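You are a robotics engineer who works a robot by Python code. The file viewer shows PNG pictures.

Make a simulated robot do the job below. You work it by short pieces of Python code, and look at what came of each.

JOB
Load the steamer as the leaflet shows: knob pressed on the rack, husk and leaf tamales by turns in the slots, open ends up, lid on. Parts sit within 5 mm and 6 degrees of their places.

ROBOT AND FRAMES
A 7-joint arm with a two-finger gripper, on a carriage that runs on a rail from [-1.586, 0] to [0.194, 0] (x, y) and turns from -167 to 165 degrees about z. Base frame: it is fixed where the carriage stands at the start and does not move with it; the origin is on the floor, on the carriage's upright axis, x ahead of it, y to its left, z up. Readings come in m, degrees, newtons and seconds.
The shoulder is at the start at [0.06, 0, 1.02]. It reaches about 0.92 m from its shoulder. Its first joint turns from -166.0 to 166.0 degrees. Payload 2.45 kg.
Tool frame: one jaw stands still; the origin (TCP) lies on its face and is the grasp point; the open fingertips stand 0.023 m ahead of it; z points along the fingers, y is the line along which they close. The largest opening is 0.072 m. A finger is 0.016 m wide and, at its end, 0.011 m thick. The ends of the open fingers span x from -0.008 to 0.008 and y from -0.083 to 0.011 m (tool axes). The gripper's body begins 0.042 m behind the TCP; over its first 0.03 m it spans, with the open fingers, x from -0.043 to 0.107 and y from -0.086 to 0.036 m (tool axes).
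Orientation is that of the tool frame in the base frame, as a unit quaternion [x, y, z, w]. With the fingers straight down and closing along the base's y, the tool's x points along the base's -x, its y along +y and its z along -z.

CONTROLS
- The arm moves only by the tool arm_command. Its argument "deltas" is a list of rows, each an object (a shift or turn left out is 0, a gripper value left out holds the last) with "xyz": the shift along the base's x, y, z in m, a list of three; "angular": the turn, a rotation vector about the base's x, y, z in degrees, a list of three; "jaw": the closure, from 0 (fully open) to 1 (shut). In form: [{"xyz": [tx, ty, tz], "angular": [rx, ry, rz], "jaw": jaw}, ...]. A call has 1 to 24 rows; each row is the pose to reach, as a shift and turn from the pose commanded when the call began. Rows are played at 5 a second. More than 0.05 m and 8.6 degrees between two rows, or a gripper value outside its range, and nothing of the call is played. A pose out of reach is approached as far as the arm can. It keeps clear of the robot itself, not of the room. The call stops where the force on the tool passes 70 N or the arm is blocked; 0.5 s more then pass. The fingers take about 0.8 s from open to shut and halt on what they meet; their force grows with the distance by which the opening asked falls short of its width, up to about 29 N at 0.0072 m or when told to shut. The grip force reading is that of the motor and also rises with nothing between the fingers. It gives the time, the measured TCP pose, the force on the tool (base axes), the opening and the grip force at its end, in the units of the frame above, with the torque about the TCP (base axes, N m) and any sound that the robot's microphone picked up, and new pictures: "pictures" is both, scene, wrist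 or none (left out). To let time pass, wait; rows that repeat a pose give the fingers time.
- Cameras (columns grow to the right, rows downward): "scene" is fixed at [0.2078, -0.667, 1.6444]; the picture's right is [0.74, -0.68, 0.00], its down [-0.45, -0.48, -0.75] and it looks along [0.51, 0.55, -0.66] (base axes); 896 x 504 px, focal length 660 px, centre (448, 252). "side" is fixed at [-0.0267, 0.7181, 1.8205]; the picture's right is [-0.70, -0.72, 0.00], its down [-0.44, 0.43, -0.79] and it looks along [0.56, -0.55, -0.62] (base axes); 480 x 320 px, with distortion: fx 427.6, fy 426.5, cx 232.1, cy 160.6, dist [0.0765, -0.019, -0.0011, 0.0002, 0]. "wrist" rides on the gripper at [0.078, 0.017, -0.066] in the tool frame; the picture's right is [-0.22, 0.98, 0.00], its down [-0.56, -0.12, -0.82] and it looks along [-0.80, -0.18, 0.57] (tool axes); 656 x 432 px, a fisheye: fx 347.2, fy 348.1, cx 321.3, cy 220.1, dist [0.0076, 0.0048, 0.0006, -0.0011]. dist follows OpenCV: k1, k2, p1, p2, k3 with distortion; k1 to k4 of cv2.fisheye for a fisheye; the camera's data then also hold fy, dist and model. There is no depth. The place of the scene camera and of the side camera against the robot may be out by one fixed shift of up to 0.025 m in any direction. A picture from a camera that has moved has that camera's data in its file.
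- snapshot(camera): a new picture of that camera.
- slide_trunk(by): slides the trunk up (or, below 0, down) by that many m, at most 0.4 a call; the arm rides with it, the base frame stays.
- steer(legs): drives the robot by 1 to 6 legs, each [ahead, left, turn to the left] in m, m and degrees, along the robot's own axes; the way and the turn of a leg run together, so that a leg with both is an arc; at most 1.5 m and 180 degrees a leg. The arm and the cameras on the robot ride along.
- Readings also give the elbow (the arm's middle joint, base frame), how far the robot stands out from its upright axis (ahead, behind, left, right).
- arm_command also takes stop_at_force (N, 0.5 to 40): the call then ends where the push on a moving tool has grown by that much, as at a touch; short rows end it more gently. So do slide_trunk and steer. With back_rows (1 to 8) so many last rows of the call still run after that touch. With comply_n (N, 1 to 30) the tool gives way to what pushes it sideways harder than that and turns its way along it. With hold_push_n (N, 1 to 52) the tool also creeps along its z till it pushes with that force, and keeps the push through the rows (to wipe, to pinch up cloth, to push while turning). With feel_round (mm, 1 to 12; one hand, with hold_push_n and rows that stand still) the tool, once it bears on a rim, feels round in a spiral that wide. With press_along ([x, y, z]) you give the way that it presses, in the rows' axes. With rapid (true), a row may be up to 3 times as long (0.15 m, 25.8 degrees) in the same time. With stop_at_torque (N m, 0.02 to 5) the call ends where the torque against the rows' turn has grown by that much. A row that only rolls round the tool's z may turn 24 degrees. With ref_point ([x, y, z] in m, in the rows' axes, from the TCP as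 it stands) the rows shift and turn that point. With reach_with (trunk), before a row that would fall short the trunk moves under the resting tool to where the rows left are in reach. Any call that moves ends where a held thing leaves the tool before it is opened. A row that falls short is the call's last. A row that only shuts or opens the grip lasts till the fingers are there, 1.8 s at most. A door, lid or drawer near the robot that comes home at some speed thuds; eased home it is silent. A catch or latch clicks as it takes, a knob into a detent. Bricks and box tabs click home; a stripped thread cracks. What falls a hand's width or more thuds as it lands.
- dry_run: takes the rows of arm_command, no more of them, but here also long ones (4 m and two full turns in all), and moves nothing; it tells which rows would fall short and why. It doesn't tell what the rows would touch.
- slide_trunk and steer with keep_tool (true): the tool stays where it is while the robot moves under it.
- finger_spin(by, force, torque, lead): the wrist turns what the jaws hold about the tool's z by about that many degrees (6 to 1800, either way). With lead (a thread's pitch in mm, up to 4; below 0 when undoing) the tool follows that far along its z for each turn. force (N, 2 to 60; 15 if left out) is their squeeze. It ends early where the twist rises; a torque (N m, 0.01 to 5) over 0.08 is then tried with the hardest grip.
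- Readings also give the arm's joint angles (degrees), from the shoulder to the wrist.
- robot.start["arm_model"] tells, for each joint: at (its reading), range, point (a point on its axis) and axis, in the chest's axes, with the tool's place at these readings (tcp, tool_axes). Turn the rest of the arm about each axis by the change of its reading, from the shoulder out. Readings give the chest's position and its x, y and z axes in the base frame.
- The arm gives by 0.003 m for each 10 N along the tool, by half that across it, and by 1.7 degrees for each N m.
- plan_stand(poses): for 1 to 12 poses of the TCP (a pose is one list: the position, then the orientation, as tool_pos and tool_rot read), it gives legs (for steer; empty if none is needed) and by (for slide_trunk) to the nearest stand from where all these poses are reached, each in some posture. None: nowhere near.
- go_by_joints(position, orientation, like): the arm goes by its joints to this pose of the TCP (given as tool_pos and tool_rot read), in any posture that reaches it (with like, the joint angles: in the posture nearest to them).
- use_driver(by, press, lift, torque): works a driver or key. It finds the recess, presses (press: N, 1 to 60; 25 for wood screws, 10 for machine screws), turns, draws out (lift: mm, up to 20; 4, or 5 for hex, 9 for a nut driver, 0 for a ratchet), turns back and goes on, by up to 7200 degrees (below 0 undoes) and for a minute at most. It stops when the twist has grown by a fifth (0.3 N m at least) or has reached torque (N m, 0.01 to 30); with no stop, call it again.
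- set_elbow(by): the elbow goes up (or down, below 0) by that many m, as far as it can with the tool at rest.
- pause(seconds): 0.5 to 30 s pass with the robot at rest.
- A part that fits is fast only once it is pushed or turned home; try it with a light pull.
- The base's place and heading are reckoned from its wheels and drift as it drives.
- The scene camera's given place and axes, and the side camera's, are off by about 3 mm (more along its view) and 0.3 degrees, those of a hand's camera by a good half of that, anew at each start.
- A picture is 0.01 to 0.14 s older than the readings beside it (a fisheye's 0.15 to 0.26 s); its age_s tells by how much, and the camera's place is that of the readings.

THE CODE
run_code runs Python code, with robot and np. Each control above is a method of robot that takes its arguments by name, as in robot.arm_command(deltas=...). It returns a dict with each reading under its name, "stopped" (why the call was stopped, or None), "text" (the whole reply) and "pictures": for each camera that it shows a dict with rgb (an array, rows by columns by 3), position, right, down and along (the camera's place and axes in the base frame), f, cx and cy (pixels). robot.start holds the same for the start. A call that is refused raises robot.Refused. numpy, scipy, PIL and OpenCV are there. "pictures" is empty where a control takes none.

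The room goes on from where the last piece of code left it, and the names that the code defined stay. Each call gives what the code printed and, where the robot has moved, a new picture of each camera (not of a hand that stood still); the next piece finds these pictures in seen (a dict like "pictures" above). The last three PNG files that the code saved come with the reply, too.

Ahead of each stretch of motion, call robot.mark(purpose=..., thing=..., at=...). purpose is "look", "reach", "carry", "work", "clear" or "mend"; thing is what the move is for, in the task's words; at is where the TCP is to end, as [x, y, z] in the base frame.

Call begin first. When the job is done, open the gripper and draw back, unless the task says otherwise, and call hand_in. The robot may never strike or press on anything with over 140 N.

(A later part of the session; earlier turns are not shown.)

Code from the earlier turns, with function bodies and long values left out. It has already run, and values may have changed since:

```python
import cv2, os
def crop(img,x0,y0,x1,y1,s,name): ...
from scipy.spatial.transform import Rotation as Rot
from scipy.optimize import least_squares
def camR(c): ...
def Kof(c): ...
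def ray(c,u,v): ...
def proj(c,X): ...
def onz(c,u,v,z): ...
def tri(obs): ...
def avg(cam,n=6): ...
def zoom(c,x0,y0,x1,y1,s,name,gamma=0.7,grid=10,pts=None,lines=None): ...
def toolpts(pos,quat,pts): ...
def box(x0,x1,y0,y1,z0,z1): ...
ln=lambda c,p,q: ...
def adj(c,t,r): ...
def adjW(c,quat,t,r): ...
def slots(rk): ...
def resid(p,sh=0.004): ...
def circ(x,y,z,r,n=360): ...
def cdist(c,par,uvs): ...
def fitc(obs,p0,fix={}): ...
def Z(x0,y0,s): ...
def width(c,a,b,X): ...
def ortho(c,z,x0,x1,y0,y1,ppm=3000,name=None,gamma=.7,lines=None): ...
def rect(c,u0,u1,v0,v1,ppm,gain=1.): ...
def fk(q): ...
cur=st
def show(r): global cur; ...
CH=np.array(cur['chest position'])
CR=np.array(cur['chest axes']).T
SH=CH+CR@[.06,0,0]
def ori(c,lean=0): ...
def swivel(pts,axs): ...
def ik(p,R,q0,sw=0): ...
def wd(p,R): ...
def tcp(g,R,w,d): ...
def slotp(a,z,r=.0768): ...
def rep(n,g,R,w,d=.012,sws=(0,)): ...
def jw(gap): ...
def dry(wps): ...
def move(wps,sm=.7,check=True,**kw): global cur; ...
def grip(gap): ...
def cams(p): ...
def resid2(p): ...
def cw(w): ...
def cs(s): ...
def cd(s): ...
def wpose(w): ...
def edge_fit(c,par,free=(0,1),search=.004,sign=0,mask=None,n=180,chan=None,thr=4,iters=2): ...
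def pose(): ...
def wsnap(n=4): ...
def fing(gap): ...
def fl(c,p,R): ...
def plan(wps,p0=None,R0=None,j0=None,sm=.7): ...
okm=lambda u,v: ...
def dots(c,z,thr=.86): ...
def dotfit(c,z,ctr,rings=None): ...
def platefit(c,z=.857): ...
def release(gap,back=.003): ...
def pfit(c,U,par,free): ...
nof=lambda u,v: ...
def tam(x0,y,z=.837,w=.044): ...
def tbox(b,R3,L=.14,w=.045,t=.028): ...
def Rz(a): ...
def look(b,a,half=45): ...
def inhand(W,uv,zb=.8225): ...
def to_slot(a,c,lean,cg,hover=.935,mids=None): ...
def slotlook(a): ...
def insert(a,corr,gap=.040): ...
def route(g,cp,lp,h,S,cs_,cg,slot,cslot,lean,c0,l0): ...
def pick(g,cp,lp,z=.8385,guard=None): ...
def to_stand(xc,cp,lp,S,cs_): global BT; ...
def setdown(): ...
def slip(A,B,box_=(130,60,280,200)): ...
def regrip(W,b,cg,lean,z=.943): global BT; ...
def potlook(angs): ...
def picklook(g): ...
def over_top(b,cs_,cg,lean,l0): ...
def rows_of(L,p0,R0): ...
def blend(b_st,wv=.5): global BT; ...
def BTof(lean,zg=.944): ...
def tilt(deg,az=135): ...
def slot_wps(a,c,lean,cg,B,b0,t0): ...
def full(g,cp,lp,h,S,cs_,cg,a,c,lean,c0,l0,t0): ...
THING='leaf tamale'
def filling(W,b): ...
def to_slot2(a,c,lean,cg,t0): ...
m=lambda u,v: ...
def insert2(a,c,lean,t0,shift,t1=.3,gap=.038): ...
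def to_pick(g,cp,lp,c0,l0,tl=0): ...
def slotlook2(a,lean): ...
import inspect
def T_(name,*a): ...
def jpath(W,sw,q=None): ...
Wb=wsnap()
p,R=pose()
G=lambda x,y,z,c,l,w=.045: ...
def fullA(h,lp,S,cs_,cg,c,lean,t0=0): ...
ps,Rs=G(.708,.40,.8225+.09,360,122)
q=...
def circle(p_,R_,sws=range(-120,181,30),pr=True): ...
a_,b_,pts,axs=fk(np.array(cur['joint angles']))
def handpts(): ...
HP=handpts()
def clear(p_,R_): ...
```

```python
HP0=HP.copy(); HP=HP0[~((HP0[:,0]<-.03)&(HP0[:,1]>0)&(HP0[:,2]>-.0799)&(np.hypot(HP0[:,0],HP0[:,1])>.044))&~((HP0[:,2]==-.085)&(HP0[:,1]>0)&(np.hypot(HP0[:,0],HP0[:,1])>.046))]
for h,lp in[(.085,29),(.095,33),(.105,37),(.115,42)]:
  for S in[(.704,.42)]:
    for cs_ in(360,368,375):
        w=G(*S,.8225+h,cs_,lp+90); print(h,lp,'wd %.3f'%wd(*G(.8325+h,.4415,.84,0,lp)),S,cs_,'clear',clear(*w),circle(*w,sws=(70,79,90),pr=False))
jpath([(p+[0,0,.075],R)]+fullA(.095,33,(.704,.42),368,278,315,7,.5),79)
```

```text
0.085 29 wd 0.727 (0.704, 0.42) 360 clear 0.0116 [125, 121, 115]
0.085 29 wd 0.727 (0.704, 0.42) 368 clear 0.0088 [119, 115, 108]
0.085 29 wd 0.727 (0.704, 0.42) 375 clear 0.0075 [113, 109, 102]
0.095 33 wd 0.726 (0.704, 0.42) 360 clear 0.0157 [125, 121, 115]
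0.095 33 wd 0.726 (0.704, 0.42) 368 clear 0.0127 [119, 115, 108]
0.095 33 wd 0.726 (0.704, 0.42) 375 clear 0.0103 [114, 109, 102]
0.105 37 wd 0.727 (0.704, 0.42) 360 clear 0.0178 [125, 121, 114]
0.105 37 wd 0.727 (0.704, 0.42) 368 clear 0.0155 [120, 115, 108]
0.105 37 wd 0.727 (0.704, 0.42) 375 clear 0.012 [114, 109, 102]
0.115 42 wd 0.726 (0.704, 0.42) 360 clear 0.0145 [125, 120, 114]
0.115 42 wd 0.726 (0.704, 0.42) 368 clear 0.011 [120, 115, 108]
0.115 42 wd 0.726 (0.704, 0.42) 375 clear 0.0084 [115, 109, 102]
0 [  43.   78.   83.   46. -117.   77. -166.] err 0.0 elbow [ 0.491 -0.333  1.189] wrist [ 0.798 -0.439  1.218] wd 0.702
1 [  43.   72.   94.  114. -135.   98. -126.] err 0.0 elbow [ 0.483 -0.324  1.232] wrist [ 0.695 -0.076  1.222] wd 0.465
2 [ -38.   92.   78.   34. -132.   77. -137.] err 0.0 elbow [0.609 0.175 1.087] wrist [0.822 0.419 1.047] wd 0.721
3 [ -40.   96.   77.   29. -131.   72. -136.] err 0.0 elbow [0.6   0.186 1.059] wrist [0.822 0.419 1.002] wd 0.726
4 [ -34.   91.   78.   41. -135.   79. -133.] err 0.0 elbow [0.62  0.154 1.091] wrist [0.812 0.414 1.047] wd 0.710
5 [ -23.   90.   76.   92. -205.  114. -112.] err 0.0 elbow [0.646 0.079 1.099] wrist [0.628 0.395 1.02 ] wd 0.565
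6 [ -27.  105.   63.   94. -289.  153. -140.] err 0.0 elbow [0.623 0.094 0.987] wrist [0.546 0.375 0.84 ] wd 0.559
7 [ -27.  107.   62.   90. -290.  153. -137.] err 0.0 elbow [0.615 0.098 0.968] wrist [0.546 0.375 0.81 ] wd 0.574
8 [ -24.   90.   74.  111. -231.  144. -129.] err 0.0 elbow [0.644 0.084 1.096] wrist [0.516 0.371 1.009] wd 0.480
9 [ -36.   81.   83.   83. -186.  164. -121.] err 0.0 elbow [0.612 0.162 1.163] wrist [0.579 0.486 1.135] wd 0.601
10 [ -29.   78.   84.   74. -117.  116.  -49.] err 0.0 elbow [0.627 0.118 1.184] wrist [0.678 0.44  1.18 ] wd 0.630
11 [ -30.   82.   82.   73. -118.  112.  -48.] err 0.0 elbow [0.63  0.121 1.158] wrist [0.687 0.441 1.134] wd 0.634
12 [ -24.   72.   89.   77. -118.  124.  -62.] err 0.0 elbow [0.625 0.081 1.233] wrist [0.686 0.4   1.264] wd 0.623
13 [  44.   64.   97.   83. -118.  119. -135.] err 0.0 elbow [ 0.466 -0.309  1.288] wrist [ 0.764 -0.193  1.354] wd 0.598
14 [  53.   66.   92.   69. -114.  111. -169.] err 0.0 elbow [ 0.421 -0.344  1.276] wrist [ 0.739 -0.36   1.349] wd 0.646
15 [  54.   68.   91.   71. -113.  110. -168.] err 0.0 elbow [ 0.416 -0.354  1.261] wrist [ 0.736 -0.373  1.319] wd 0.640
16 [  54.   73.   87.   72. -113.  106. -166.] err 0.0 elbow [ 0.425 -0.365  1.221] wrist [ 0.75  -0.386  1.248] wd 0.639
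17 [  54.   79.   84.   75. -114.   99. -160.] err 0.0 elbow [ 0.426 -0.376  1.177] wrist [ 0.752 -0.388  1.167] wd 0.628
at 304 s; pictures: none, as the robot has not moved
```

```python
Sx=cs(avg('scene'))
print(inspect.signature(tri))
for z in(.7,.76,.82,.9):
    print(z,[onz(Sx,u,v,z).round(2) for u,v in[(212,197),(72,68),(140,228),(97,182)]],[onz(Wb,u,v,z).round(2) for u,v in[(97,28),(35,130)]])
for cs_ in(360,368):
  ps,Rs=G(.704,.42,.8225+.095,cs_,123); q=np.array([-100,98,-48,90,-120,90,-100.])
  for sw in(-90,-70,-50,-30,-15,0):
    q,e=ik(ps,Rs,q,sw); pts=fk(q)[2]; print(cs_,sw,q.round(0),round(e,1),(CR@pts[3]+CH).round(2))
```

```text
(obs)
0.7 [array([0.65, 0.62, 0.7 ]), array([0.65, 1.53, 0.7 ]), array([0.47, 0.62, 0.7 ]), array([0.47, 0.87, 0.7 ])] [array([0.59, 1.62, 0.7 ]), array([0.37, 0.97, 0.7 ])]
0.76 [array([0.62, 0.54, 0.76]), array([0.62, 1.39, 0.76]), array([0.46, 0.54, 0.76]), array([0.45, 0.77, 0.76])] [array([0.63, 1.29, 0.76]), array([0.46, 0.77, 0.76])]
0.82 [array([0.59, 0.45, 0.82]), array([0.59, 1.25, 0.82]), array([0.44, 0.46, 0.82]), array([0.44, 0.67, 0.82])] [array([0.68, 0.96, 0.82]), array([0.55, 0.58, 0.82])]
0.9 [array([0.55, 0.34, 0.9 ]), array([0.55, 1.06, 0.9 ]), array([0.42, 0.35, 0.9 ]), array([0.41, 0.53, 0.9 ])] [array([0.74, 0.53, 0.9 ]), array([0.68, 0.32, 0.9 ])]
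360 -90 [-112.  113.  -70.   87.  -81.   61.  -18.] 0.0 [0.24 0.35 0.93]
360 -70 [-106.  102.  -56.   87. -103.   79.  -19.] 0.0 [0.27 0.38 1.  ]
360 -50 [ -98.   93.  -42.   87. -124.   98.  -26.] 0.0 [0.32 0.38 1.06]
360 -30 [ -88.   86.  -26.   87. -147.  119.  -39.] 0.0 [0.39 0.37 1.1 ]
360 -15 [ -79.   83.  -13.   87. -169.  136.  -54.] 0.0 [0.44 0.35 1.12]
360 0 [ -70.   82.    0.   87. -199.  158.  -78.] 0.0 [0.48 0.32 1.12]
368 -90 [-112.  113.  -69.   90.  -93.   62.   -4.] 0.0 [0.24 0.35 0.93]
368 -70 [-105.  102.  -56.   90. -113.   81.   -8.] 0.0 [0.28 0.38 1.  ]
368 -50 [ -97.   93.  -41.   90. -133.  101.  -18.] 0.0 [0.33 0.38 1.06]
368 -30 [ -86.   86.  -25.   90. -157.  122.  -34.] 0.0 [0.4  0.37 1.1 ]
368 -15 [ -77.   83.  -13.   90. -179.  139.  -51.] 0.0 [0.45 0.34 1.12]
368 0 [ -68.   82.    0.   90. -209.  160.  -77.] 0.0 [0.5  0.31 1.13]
at 304 s; pictures: none, as the robot has not moved
```

```python
g=(.9275,.4415); r=to_pick(g,360,33,315,34,tl=2); W=wsnap(8)
ortho(W,.831,g[0]-.1,g[0]+.08,g[1]-.07,g[1]+.07,name='a.png',ppm=6000,lines=[tam(.8325,.4415,z=.831,w=.045)]); print('cam',W['position'])
S=potlook([0,45,90,180,225,270,315])
```

```text
{'stopped': None, 'clock': 311.5, 'tool_pos': [0.924, 0.4131, 0.8991], 'tool_rot': [0.959, -0.005, 0.283, 0.001], 'wrist_force': [0.0, -0.4, -0.3], 'torque': [0.0, -0.01, -0.02], 'finger_gap': 0.0543, 'finger_force': 0.2, 'joint angles': [-36.8, 90.7, 75.6, 35.1, -130.1, 76.5, -136.1], 'elbow': [0.6129, 0.1673, 1.0959], 'chest position': [0.1919, -0.0007, 1.1092]}
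  > joints allow a turn about the tool's z of: [320.0, -40.0]
  rows 33 err mm [ 1.4  0.9 -1.1] deg [ 0.01  0.07 -0.55]
cam [0.9516 0.3967 0.9952]
at 312 s; pictures: scene, wrist, side, a.png, c.png
```

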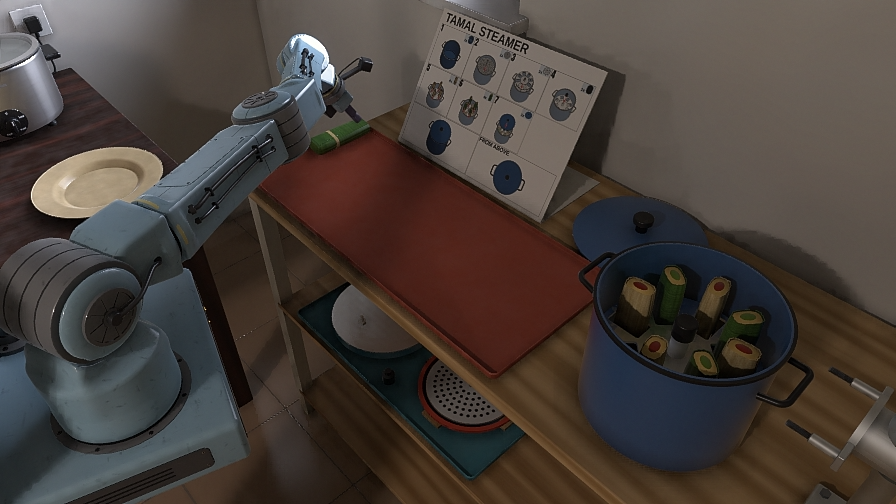

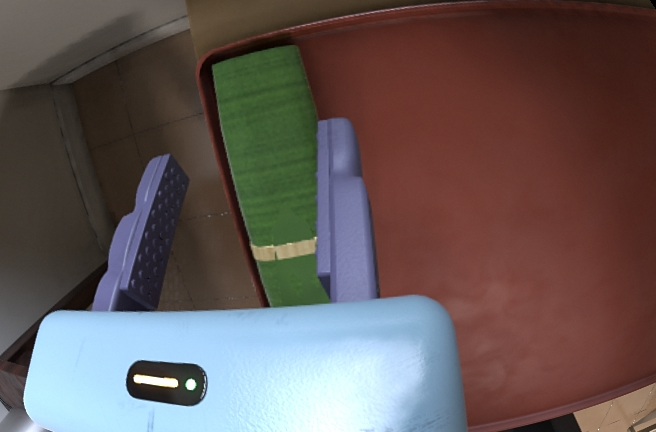

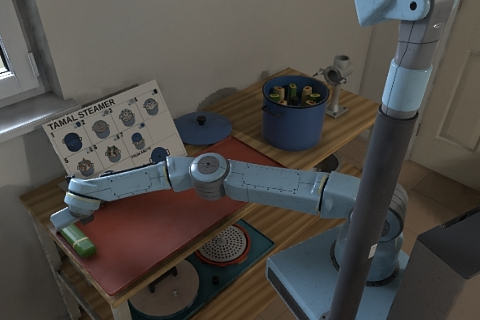

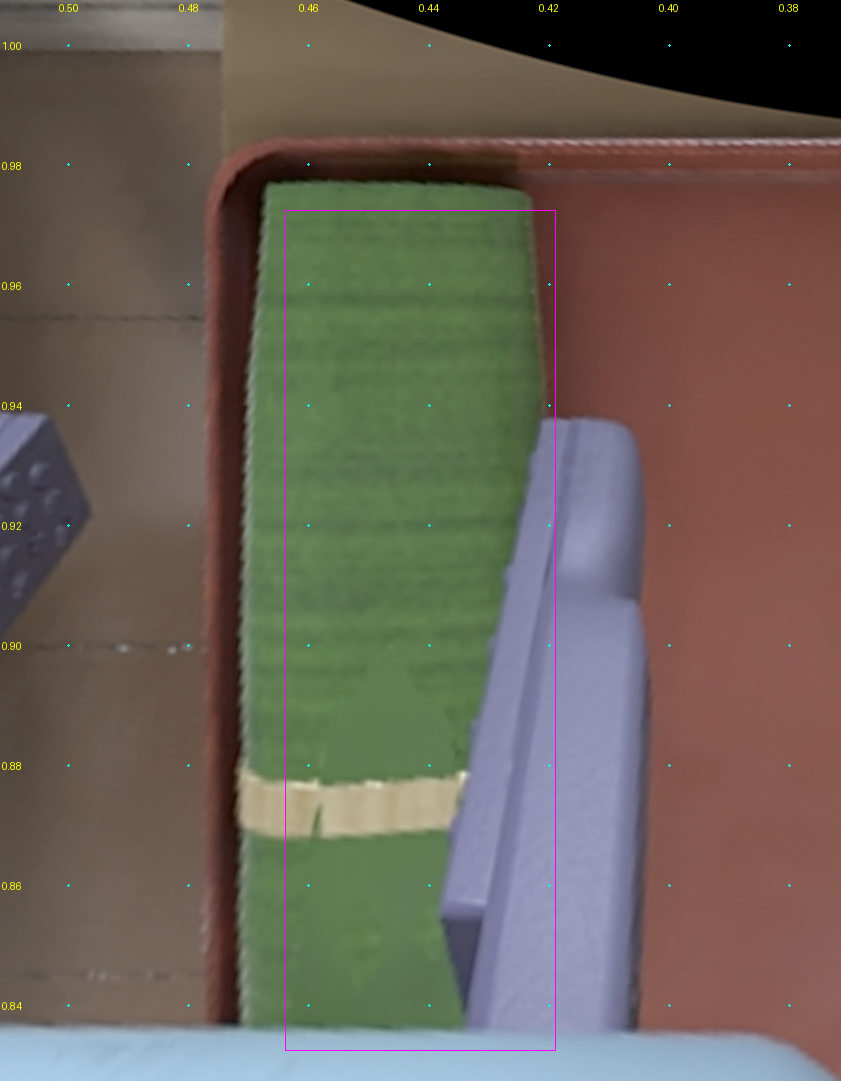

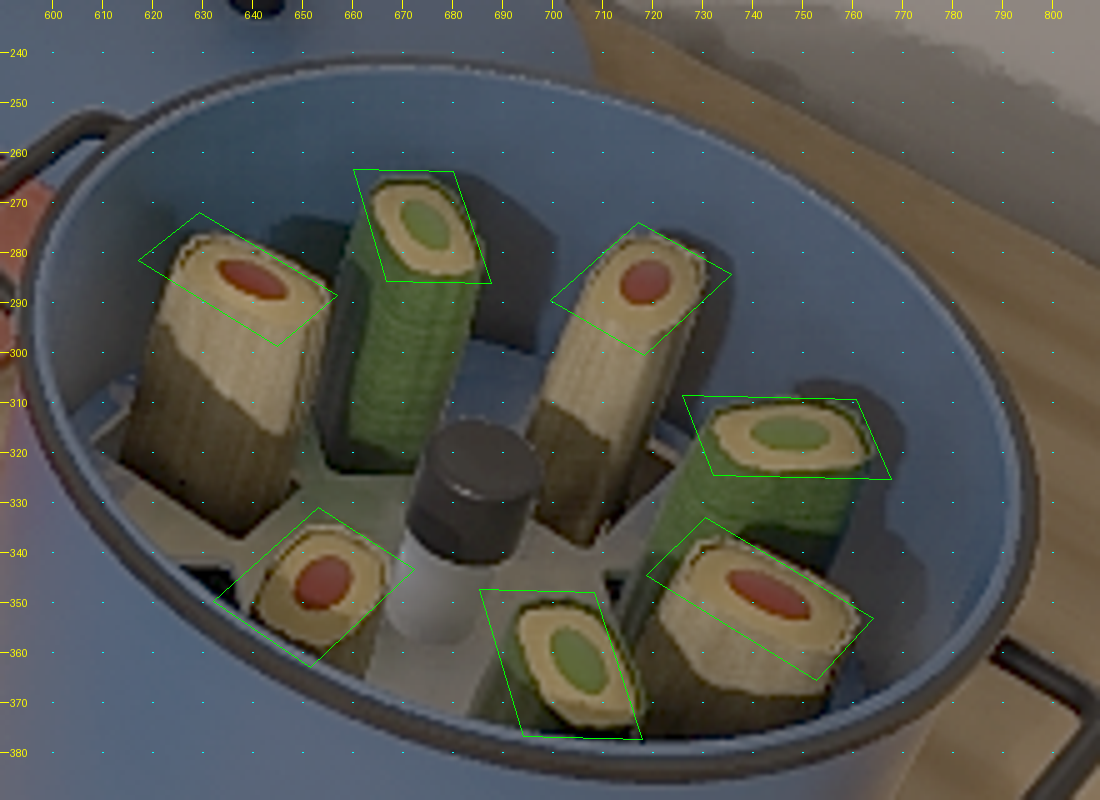

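```python
Rt=ori(360,33); gx,gy=.927,.4425
Wp=[(tcp([gx,gy,.862],Rt,.053,.012),Rt,.056,.02),(tcp([gx,gy,.848],Rt,.051,.012),Rt,.056,.007),(tcp([gx,gy-.008,.8475],Rt,.047,.012),Rt,.048,.003),(tcp([gx,gy-.0085,.8395],Rt,.047,.012),Rt,.048,.004)]
r=move(Wp,stop_at_force=5); Wa=wsnap()
if not r['stopped']: grip(.036); Wa=wsnap()
p,R=pose(); print(p+R.apply([0,-cur['finger_gap']/2,.012]))
ortho(Wa,.8435,g[0]-.1,g[0]+.08,g[1]-.07,g[1]+.07,name='a.png',ppm=6000,lines=[tam(.8325,.434,z=.8435,w=.045)])
```

```text
{'stopped': None, 'clock': 314.8, 'tool_pos': [0.9212, 0.4075, 0.8527], 'tool_rot': [0.959, 0.003, 0.283, 0.001], 'wrist_force': [-0.8, -0.1, 0.6], 'torque': [0.03, 0.02, 0.03], 'finger_gap': 0.0497, 'finger_force': 0.1, 'joint angles': [-36.7, 94.3, 73.8, 34.7, -129.6, 71.6, -133.4], 'elbow': [0.6093, 0.1663, 1.07], 'chest position': [0.1919, -0.0005, 1.1092]}
  > joints allow a turn about the tool's z of: [310.0, -40.0]
  rows 12 err mm [-0.7  0.   1.2] deg [-0.19  0.1   0.35]
{'stopped': None, 'clock': 315.6, 'tool_pos': [0.9212, 0.4076, 0.853], 'tool_rot': [0.959, 0.003, 0.284, -0.001], 'wrist_force': [0.1, 0.2, 0.5], 'torque': [0.03, -0.03, -0.01], 'finger_gap': 0.0439, 'finger_force': 24.7, 'joint angles': [-36.7, 94.3, 73.8, 34.7, -129.7, 71.6, -133.3], 'elbow': [0.6093, 0.1663, 1.07], 'chest position': [0.1918, -0.0005, 1.1092]}
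  > mean force: [0.03, 0.15, 0.45]
  > joints allow a turn about the tool's z of: [310.0, -40.0]
[0.9262 0.4327 0.841 ]
at 316 s; pictures: scene, wrist, side, a.png
```

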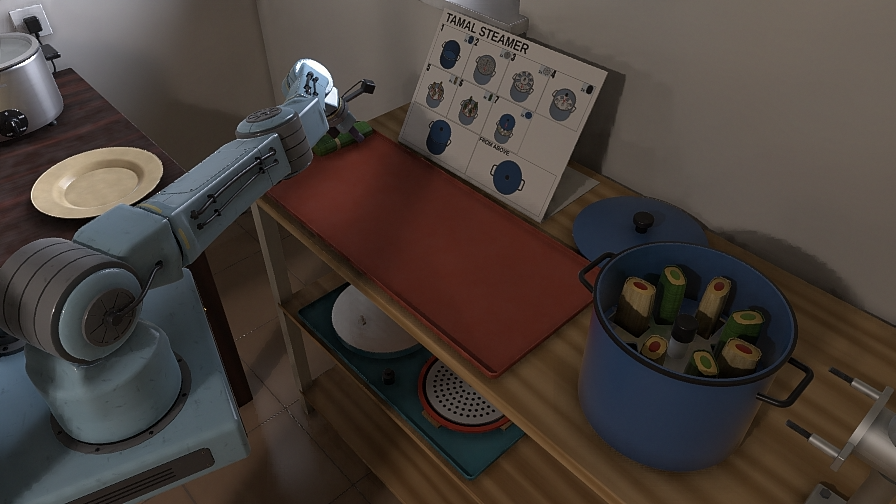

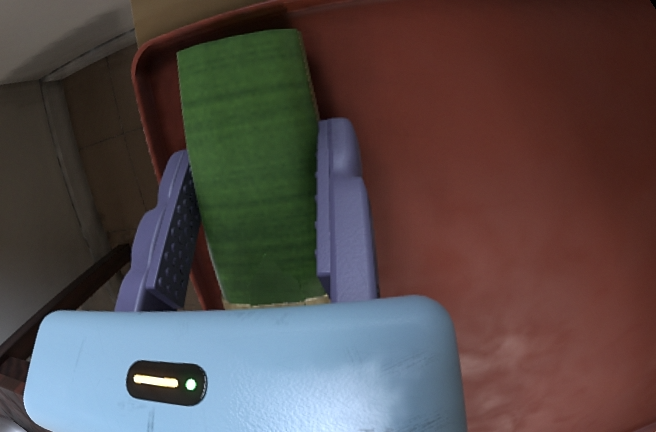

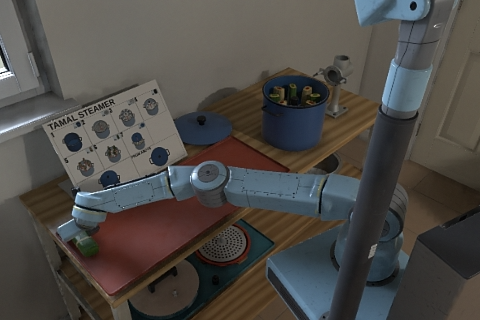

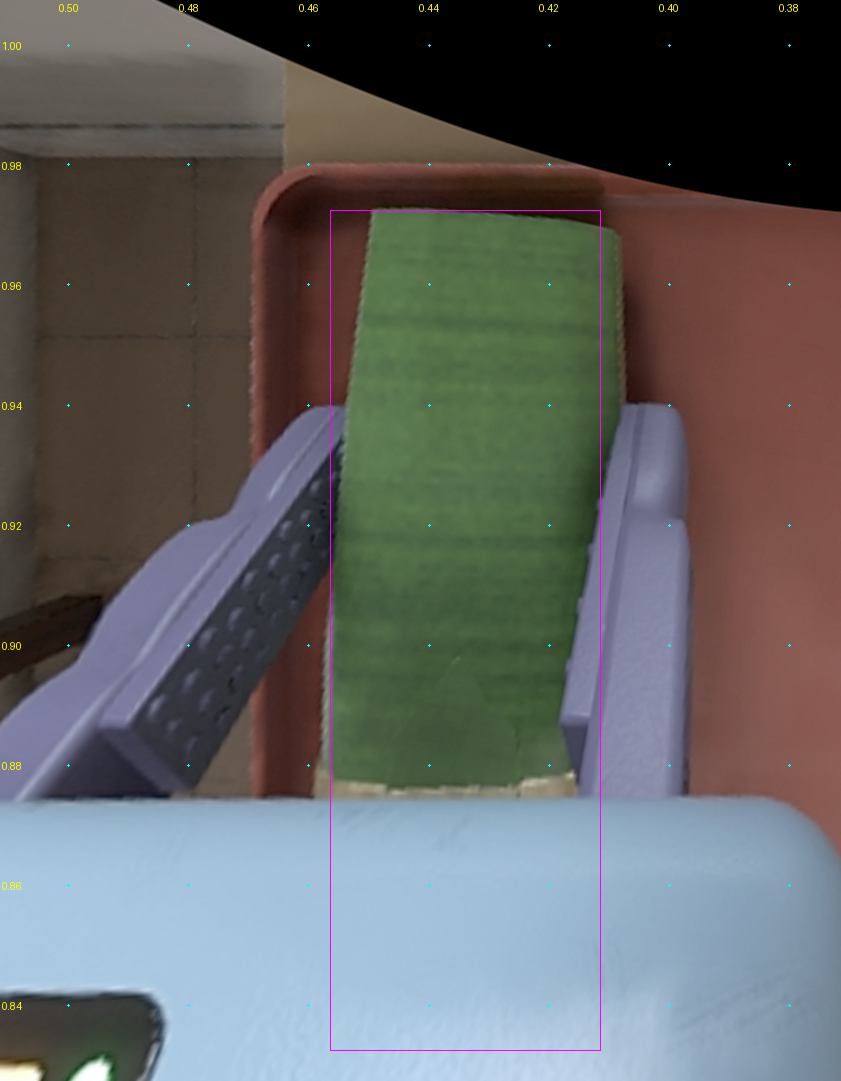

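```python
p,R=pose(); w=cur['finger_gap']
BT=R.inv().apply(np.array([.8325,.4370,.8368])-p); AX=R.inv().apply([np.cos(np.radians(2.8)),-np.sin(np.radians(2.8)),0]); print(BT,AX)
def upright(c,l,AX):
    R_=ori(c,l); a=R_.apply(AX); v=np.cross(a,[0,0,1]); return Rot.from_rotvec(v)*R_
def standA(S,cs_):
    Rs=upright(cs_,123,AX); T=lambda b,R_:np.array(b)-R_.apply(BT)
    return [(p+[-.008,-.004,.04],R,None,.02),G(.83,(.43+S[1])/2,.95,360+(cs_-360)*.3,58,w),G(.745,S[1]+.005,.99,360+(cs_-360)*.7,95,w),(T([*S,.862],Rs),Rs),(T([*S,.834],Rs),Rs,None,.012)]
def overA(S,cs_,cg,lean):
    return [G(S[0]-.006,S[1],.95,cs_,110,.064),G(S[0]-.004,S[1],.996,cs_,85,.064),G(*S,1.002,(cs_+cg)/2,(75+lean)/2,.056),G(*S,.988,cg,lean,.046)]
for S in((.706,.36),(.706,.39),(.706,.42)):
  for cs_,cg,c,lean,t0 in[(360,270,315,6,.5),(360,450,495,6,.5),(360,270,135,6,.5)]:
    B=BTof(lean); Rf=ori(c,lean)
    t=dry(standA(S,cs_)+[G(*S,.912,cs_,123)]+overA(S,cs_,cg,lean)+[G(*S,.943,cg,lean,.027)]+slot_wps(135,c,lean,cg,B,S,t0)+[(slotp(135,.853)-Rf.apply(B),Rf)]); print(S,cs_,cg,c,t[:170])
```

```text
[-0.0808 -0.0269 -0.0355] [0.8375 0.0558 0.5436]
(0.706, 0.36) 360 270 315 every row is in reach
(0.706, 0.36) 360 450 495 every row is in reach
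(0.706, 0.36) 360 270 135 every row is in reach
(0.706, 0.39) 360 270 315 every row is in reach
(0.706, 0.39) 360 450 495 every row is in reach
(0.706, 0.39) 360 270 135 every row is in reach
(0.706, 0.42) 360 270 315 every row is in reach
(0.706, 0.42) 360 450 495 every row is in reach
(0.706, 0.42) 360 270 135 every row is in reach
at 316 s; pictures: scene, wrist, side
```

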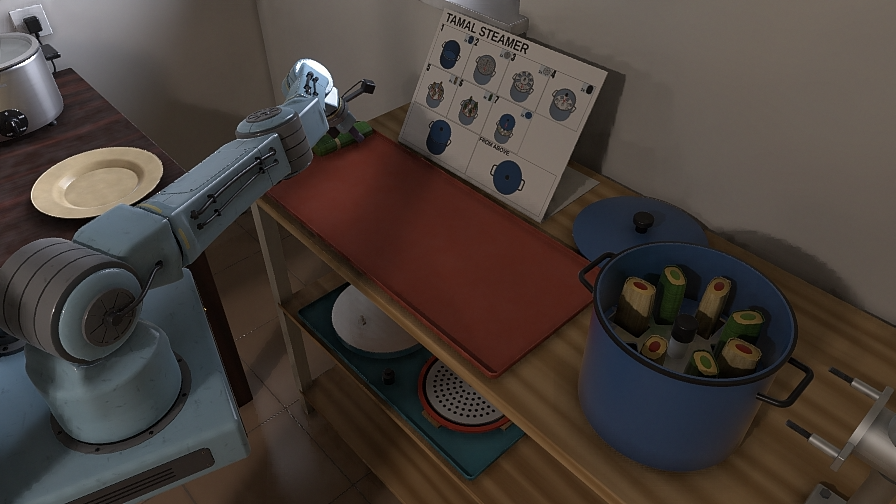

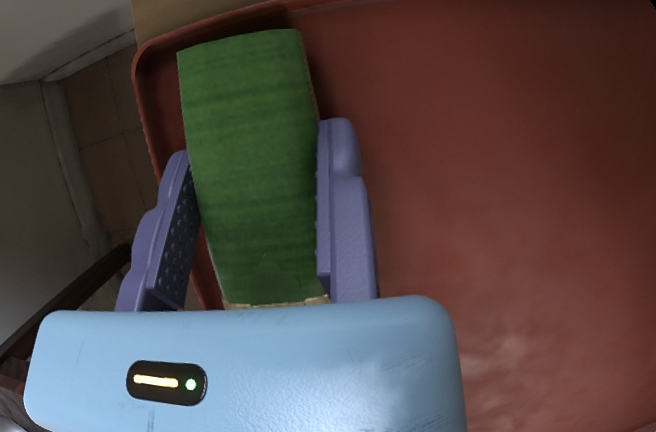

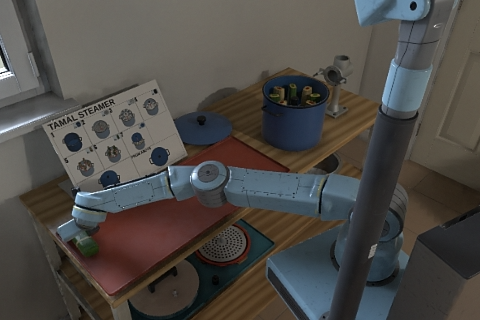

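```python
SA=(.708,.39); Wp=standA(SA,360); Wp[-1]=(Wp[-1][0]+[0,0,.004],)+Wp[-1][1:]
robot.mark(purpose='carry',thing=THING,at=list(Wp[-1][0]-[0,0,.0155]))
r=move(Wp); Wb=wsnap(); slip(Wa,Wb)
```

```text
{'stopped': None, 'clock': 319.8, 'tool_pos': [0.695, 0.3644, 0.9267], 'tool_rot': [0.475, 0.023, 0.879, 0.013], 'wrist_force': [-0.8, -0.8, -2.2], 'torque': [-0.03, 0.04, 0.01], 'finger_gap': 0.0434, 'finger_force': 24.8, 'joint angles': [-89.4, 85.3, -29.6, 94.8, -146.2, 116.7, -33.3], 'elbow': [0.3791, 0.3722, 1.1069], 'chest position': [0.1917, -0.0, 1.1097]}
  > joints allow a turn about the tool's z of: [210.0, -150.0]
  rows 19 err mm [ 0.2 -0.7 -1.4] deg [ 0.11 -0.21 -0.05]
at 320 s; pictures: scene, wrist, side, s.png
```

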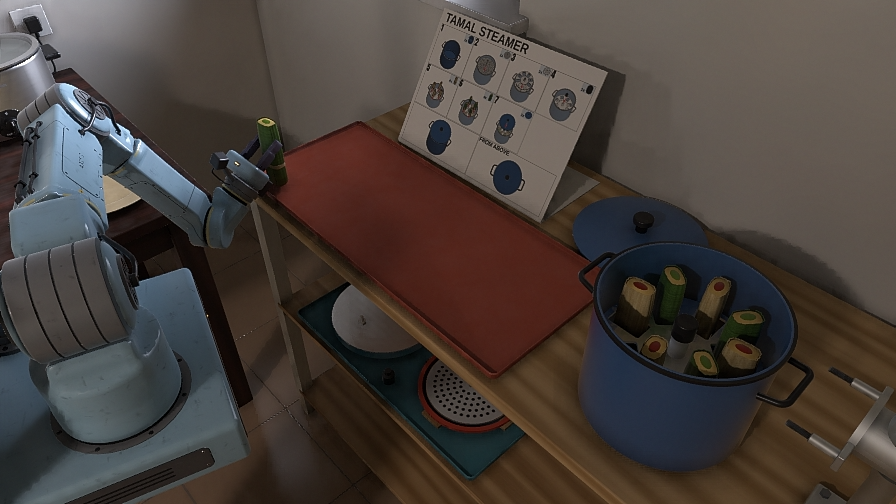

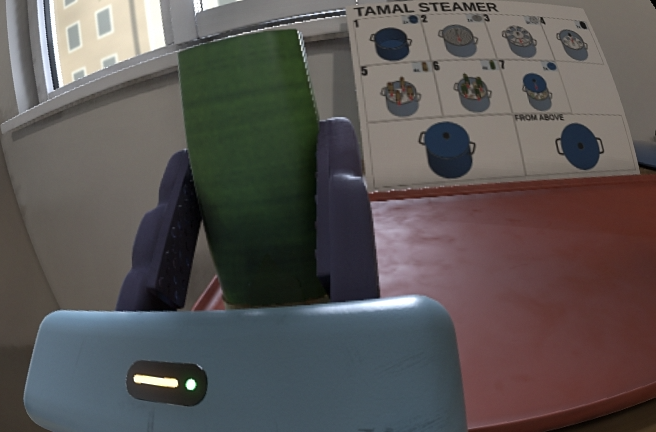

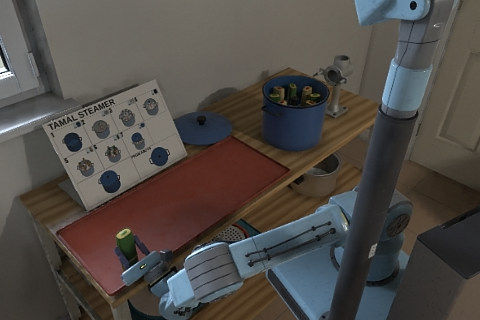

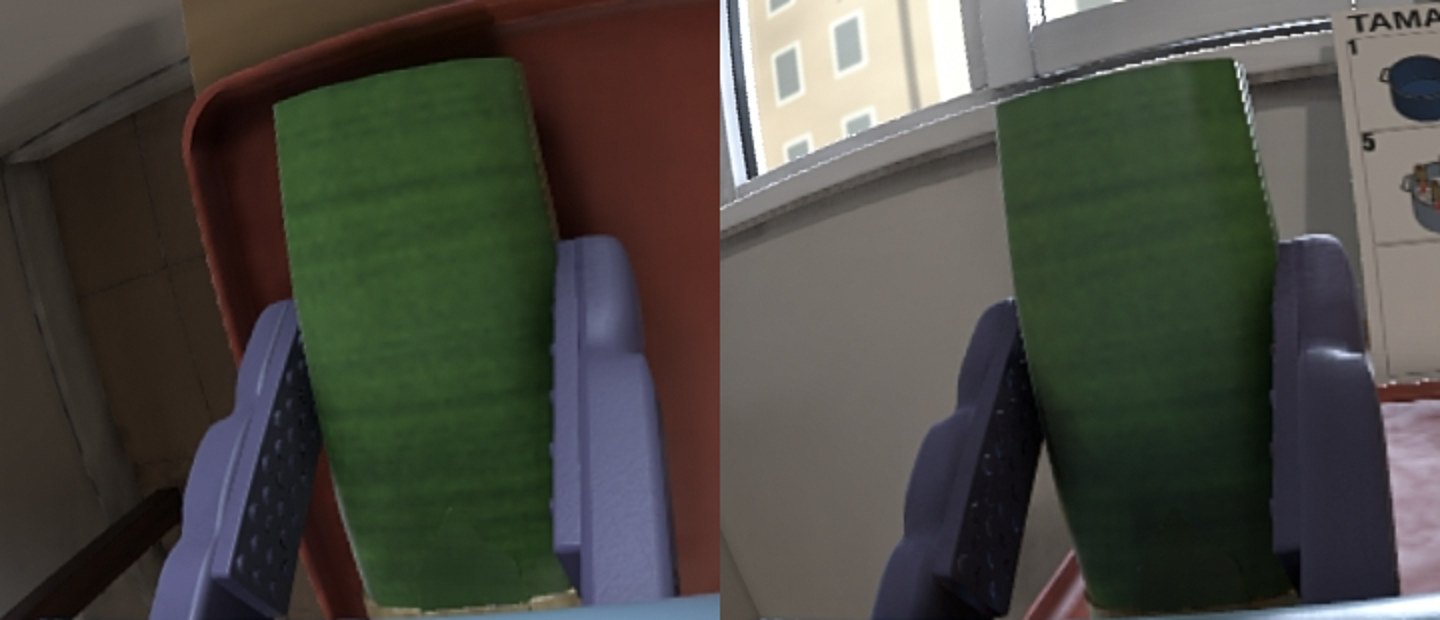

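```python
p,R=pose(); b=p+R.apply(BT); print(b,R.apply(AX),'clear at set-down',clear(p-[0,0,b[2]-.8215],R))
S,D,W=look(b,90,half=55)
```

```text
[0.7086 0.3895 0.8367] [-0.0037 -0.0019  1.    ] clear at set-down 0.0101
at 320 s; pictures: a.png, c.png
```

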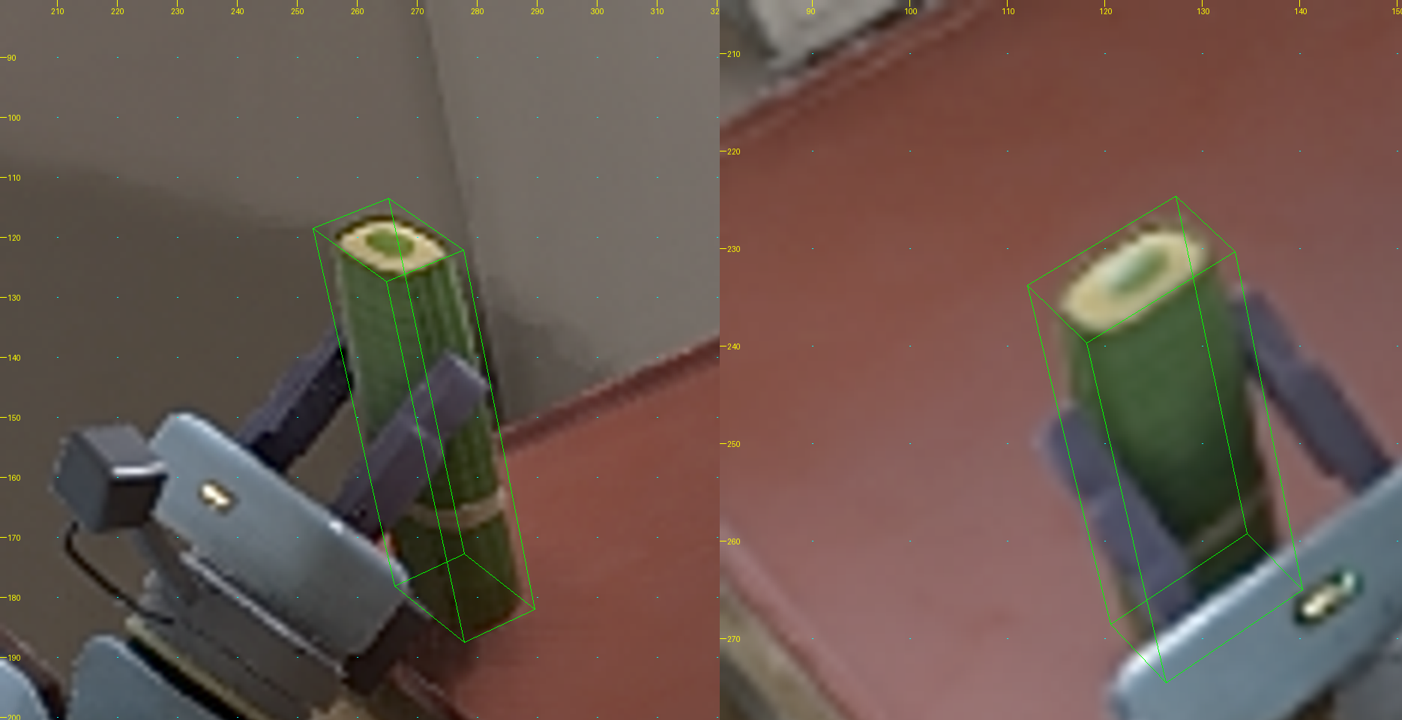

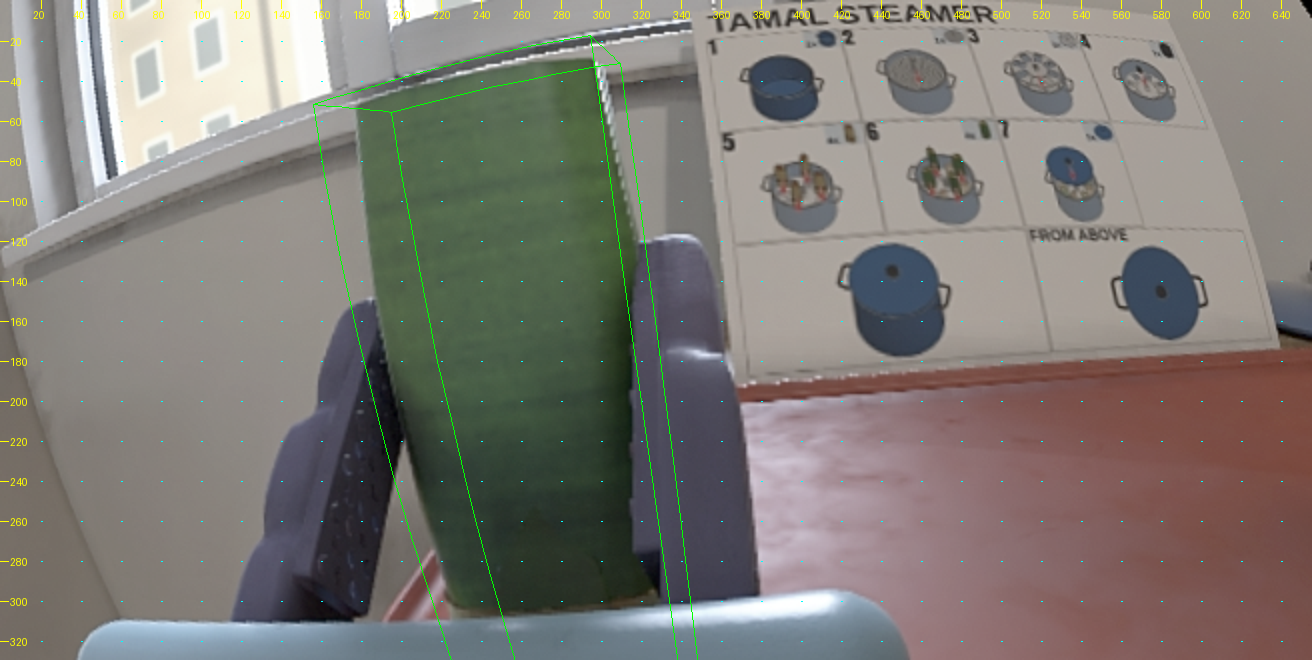

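```python
_,_,pts,axs=fk(np.array(cur['joint angles'])); sw=swivel(pts,axs); print(sw)
LK=np.array([1.111,-.218,.866])
def lidroute(c0,cl,l):
    Rl=ori(cl,l); L=lambda X,R_:(tcp(X,R_,.037,.015),R_)
    return [G(*slotp(135,1.06),c0,6),L([.92,-.30,1.10],ori((c0+cl)/2,l/2+5)),L(LK+[-.05,.012,.06],Rl),L(LK,Rl),L(LK+[-.01,0,.06],Rl),L([1.07,-.25,1.09],Rl),L([.83,-.45,1.09],ori(cl-15,l)),L([.83,-.45,1.05],ori(cl-15,l))]
for cg,c in[(270,315),(450,495)]:
    lean=6; B=BTof(lean); Rf=ori(c,lean)
    Wp=overA(SA,360,cg,lean)+[G(*SA,.943,cg,lean,.027)]+slot_wps(135,c,lean,cg,B,SA,.5)+[(slotp(135,.853)-Rf.apply(B),Rf)]+lidroute(c,347,63)
    print(cg,c,dry(Wp)[:250]); jpath(Wp,sw)
```

```text
-34.87541078339221
270 315 every row is in reach
0 [ -94.   78.  -32.  104. -137.   97.  -20.] err 0.0 elbow [0.35  0.376 1.162] wrist [0.52  0.358 0.884] wd 0.512
1 [ -99.   62.  -39.  114. -132.   59.   -9.] err 0.0 elbow [0.312 0.353 1.271] wrist [0.511 0.358 1.013] wd 0.466
2 [-93.  56. -43.  85. -23.  59. -97.] err 0.0 elbow [0.347 0.326 1.308] wrist [0.599 0.459 1.149] wd 0.591
3 [-83.  56. -43.  79.  13.  74. -91.] err 0.0 elbow [0.408 0.299 1.312] wrist [0.685 0.41  1.181] wd 0.614
4 [-81.  60. -41.  78.  17.  70. -90.] err 0.0 elbow [0.423 0.307 1.285] wrist [0.694 0.41  1.136] wd 0.617
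5 [ -83.   48.  -48.   81.    7.   81. -103.] err 0.0 elbow [0.398 0.268 1.36 ] wrist [0.693 0.368 1.264] wd 0.607
6 [ -28.   39.  -55.   83.   10.   75. -182.] err 0.0 elbow [0.523 0.016 1.407] wrist [ 0.766 -0.195  1.355] wd 0.601
7 [  -4.   45.  -48.   68.   12.   80. -215.] err 0.0 elbow [ 0.543 -0.104  1.375] wrist [ 0.741 -0.362  1.35 ] wd 0.649
8 [  -2.   47.  -47.   70.   14.   79. -217.] err 0.0 elbow [ 0.55  -0.112  1.364] wrist [ 0.738 -0.375  1.32 ] wd 0.644
9 [  -0.   53.  -44.   70.   17.   75. -216.] err 0.0 elbow [ 0.571 -0.129  1.329] wrist [ 0.752 -0.388  1.249] wd 0.642
10 [   0.   59.  -42.   74.   24.   66. -216.] err 0.0 elbow [ 0.591 -0.137  1.293] wrist [ 0.754 -0.39   1.167] wd 0.632
11 [   1.   53.  -44.   70.   16.   77. -217.] err 0.0 elbow [ 0.569 -0.135  1.33 ] wrist [ 0.747 -0.397  1.253] wd 0.644
12 [ -15.   51.  -46.   75.   44.   42. -221.] err 0.0 elbow [ 0.58  -0.043  1.343] wrist [ 0.809 -0.26   1.258] wd 0.629
13 [ -16.   75.  -36.   62.  141.   27. -304.] err 0.0 elbow [ 0.65  -0.031  1.18 ] wrist [ 0.886 -0.185  1.015] wd 0.666
14 [  -8.   92.  -34.   29.  111.   12. -264.] err 0.0 elbow [ 0.648 -0.09   1.064] wrist [ 0.936 -0.197  0.955] wd 0.727
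15 [ -11.   82.  -35.   44.  121.   18. -278.] err 0.0 elbow [ 0.653 -0.065  1.135] wrist [ 0.926 -0.197  1.015] wd 0.707
16 [ -12.   64.  -39.   55.   95.   26. -261.] err 0.0 elbow [ 0.626 -0.06   1.255] wrist [ 0.895 -0.229  1.179] wd 0.684
17 [  -2.   51.  -47.   93.  119.   47. -305.] err 0.0 elbow [ 0.567 -0.118  1.34 ] wrist [ 0.667 -0.384  1.179] wd 0.562
18 [  -1.   55.  -44.   94.  124.   49. -311.] err 0.0 elbow [ 0.579 -0.127  1.319] wrist [ 0.667 -0.384  1.139] wd 0.558
450 495 would fall short: row 13, 14 (row 13: the arm is stretched; short by 0.094 m and 53.0 degrees; another posture of the arm reaches the last pose; with reach_with the robot looks for a place from which the rows are in reach)
0 [ -94.   78.  -32.  104. -137.   97.  -20.] err 0.0 elbow [0.35  0.376 1.162] wrist [0.52  0.358 0.884] wd 0.512
1 [ -99.   62.  -39.  114. -132.   59.   -9.] err 0.0 elbow [0.312 0.353 1.271] wrist [0.511 0.358 1.013] wd 0.466
2 [ -86.   49.  -49.  109. -258.   41.   70.] err 0.0 elbow [0.384 0.281 1.353] wrist [0.639 0.281 1.149] wd 0.492
3 [ -76.   57.  -43.   77. -333.   72.   79.] err 0.0 elbow [0.444 0.282 1.307] wrist [0.731 0.37  1.181] wd 0.621
4 [ -77.   59.  -42.   80. -328.   66.   78.] err 0.0 elbow [0.444 0.293 1.289] wrist [0.722 0.37  1.136] wd 0.610
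5 [ -78.   48.  -48.   81. -339.   80.   68.] err 0.0 elbow [0.421 0.255 1.36 ] wrist [0.723 0.331 1.264] wd 0.608
6 [ -20.   44.  -49.   69. -355.   96.   -8.] err 0.0 elbow [ 0.55  -0.02   1.382] wrist [ 0.807 -0.219  1.36 ] wd 0.646
7 [   2.   51.  -43.   51. -361.  105.  -38.] err 0.0 elbow [ 0.561 -0.138  1.339] wrist [ 0.788 -0.372  1.354] wd 0.692
8 [   2.   53.  -43.   54. -359.  103.  -39.] err 0.0 elbow [ 0.566 -0.144  1.329] wrist [ 0.785 -0.385  1.323] wd 0.686
9 [   4.   59.  -41.   54. -356.   99.  -38.] err 0.0 elbow [ 0.583 -0.157  1.292] wrist [ 0.799 -0.398  1.249] wd 0.685
10 [   4.   64.  -39.   58. -349.   89.  -35.] err 0.0 elbow [ 0.599 -0.16   1.257] wrist [ 0.801 -0.4    1.167] wd 0.676
11 [   4.   59.  -40.   52. -357.  101.  -37.] err 0.0 elbow [ 0.585 -0.157  1.288] wrist [ 0.808 -0.394  1.253] wd 0.690
12 [  14.   74.  -36.   12. -327.  117.   49.] err 12.3 elbow [ 0.587 -0.228  1.189] wrist [ 0.857 -0.399  1.255] wd 0.760
13 [ -16.   75.  -36.   62. -219.   27.   56.] err 0.0 elbow [ 0.65  -0.031  1.18 ] wrist [ 0.886 -0.185  1.015] wd 0.666
14 [  -8.   92.  -34.   29. -249.   12.   96.] err 0.0 elbow [ 0.648 -0.09   1.064] wrist [ 0.936 -0.197  0.955] wd 0.727
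15 [ -11.   82.  -35.   44. -239.   18.   82.] err 0.0 elbow [ 0.653 -0.065  1.135] wrist [ 0.926 -0.197  1.015] wd 0.707
16 [ -12.   64.  -39.   55. -265.   26.   99.] err 0.0 elbow [ 0.626 -0.06   1.255] wrist [ 0.895 -0.229  1.179] wd 0.684
17 [  -2.   51.  -47.   93. -241.   47.   55.] err 0.0 elbow [ 0.567 -0.118  1.34 ] wrist [ 0.667 -0.384  1.179] wd 0.562
18 [  -1.   55.  -44.   94. -236.   49.   49.] err 0.0 elbow [ 0.579 -0.127  1.319] wrist [ 0.667 -0.384  1.139] wd 0.558
at 320 s; pictures: scene, wrist, side
```

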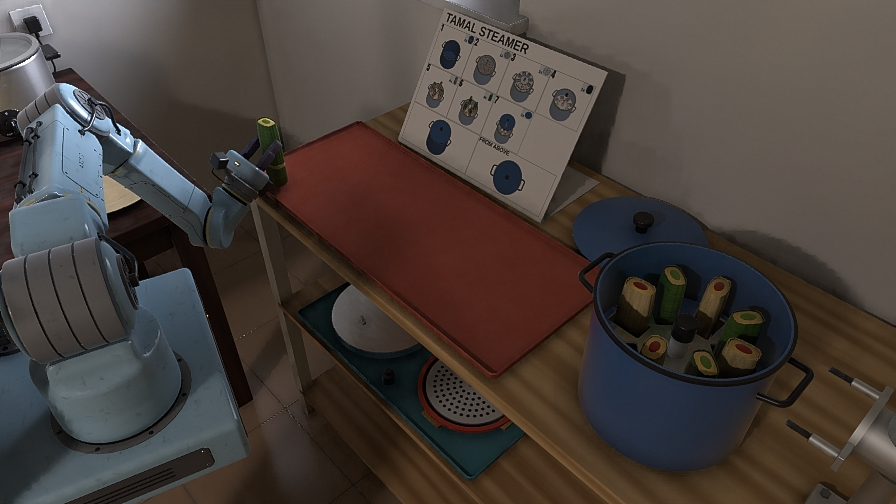

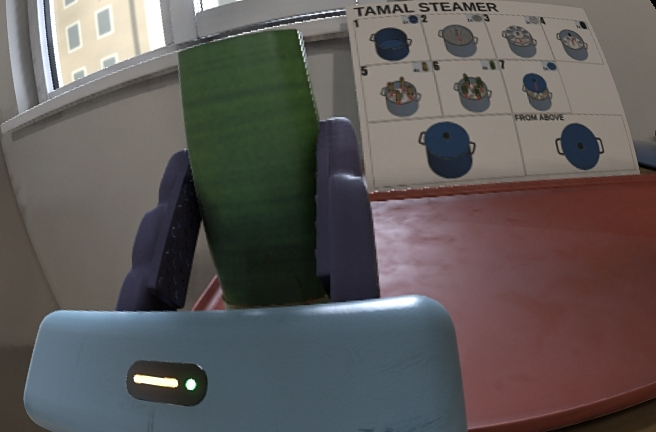

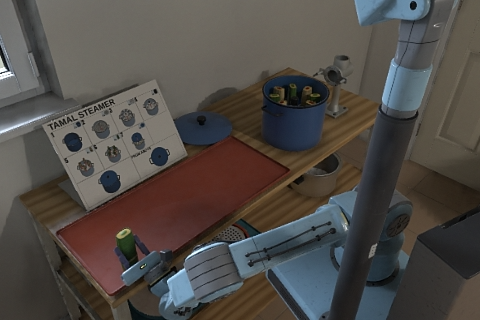

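```python
r=show(robot.arm_command(deltas=[{'xyz':[0,0,-z]} for z in(.004,.008,.0105,.0125,.0145,.0165,.0185,.0205)],stop_at_force=2.5))
p,R=pose(); b=p+R.apply(BT); print('bottom',b,R.apply(AX)); Wc=wsnap(); slip(Wb,Wc)
S,D,W=look(b,90,half=55); os.remove('c.png')
```

```text
{'stopped': "stopped in row 6: the force on the tool changed by as much as was asked; the commanded pose now lies on the row's line, as far along as the tool got", 'clock': 321.4, 'tool_pos': [0.6954, 0.3648, 0.9155], 'tool_rot': [0.476, 0.023, 0.879, 0.013], 'wrist_force': [0.1, -0.8, -1.2], 'torque': [-0.03, 0.01, -0.02], 'finger_gap': 0.0434, 'finger_force': 24.1, 'joint angles': [-91.1, 87.9, -32.1, 93.5, -141.6, 112.9, -30.5], 'elbow': [0.3694, 0.3743, 1.0923], 'chest position': [0.1917, -0.0, 1.1099]}
  > joints allow a turn about the tool's z of: [220.0, -150.0]
  > stopped in row 6: the force on the tool changed by as much as was asked; the commanded pose now lies on the row's line, as far along as the tool got
bottom [0.7088 0.3895 0.8259] [-0.0021 -0.002   1.    ]
at 321 s; pictures: scene, wrist, side, s.png, a.png
```

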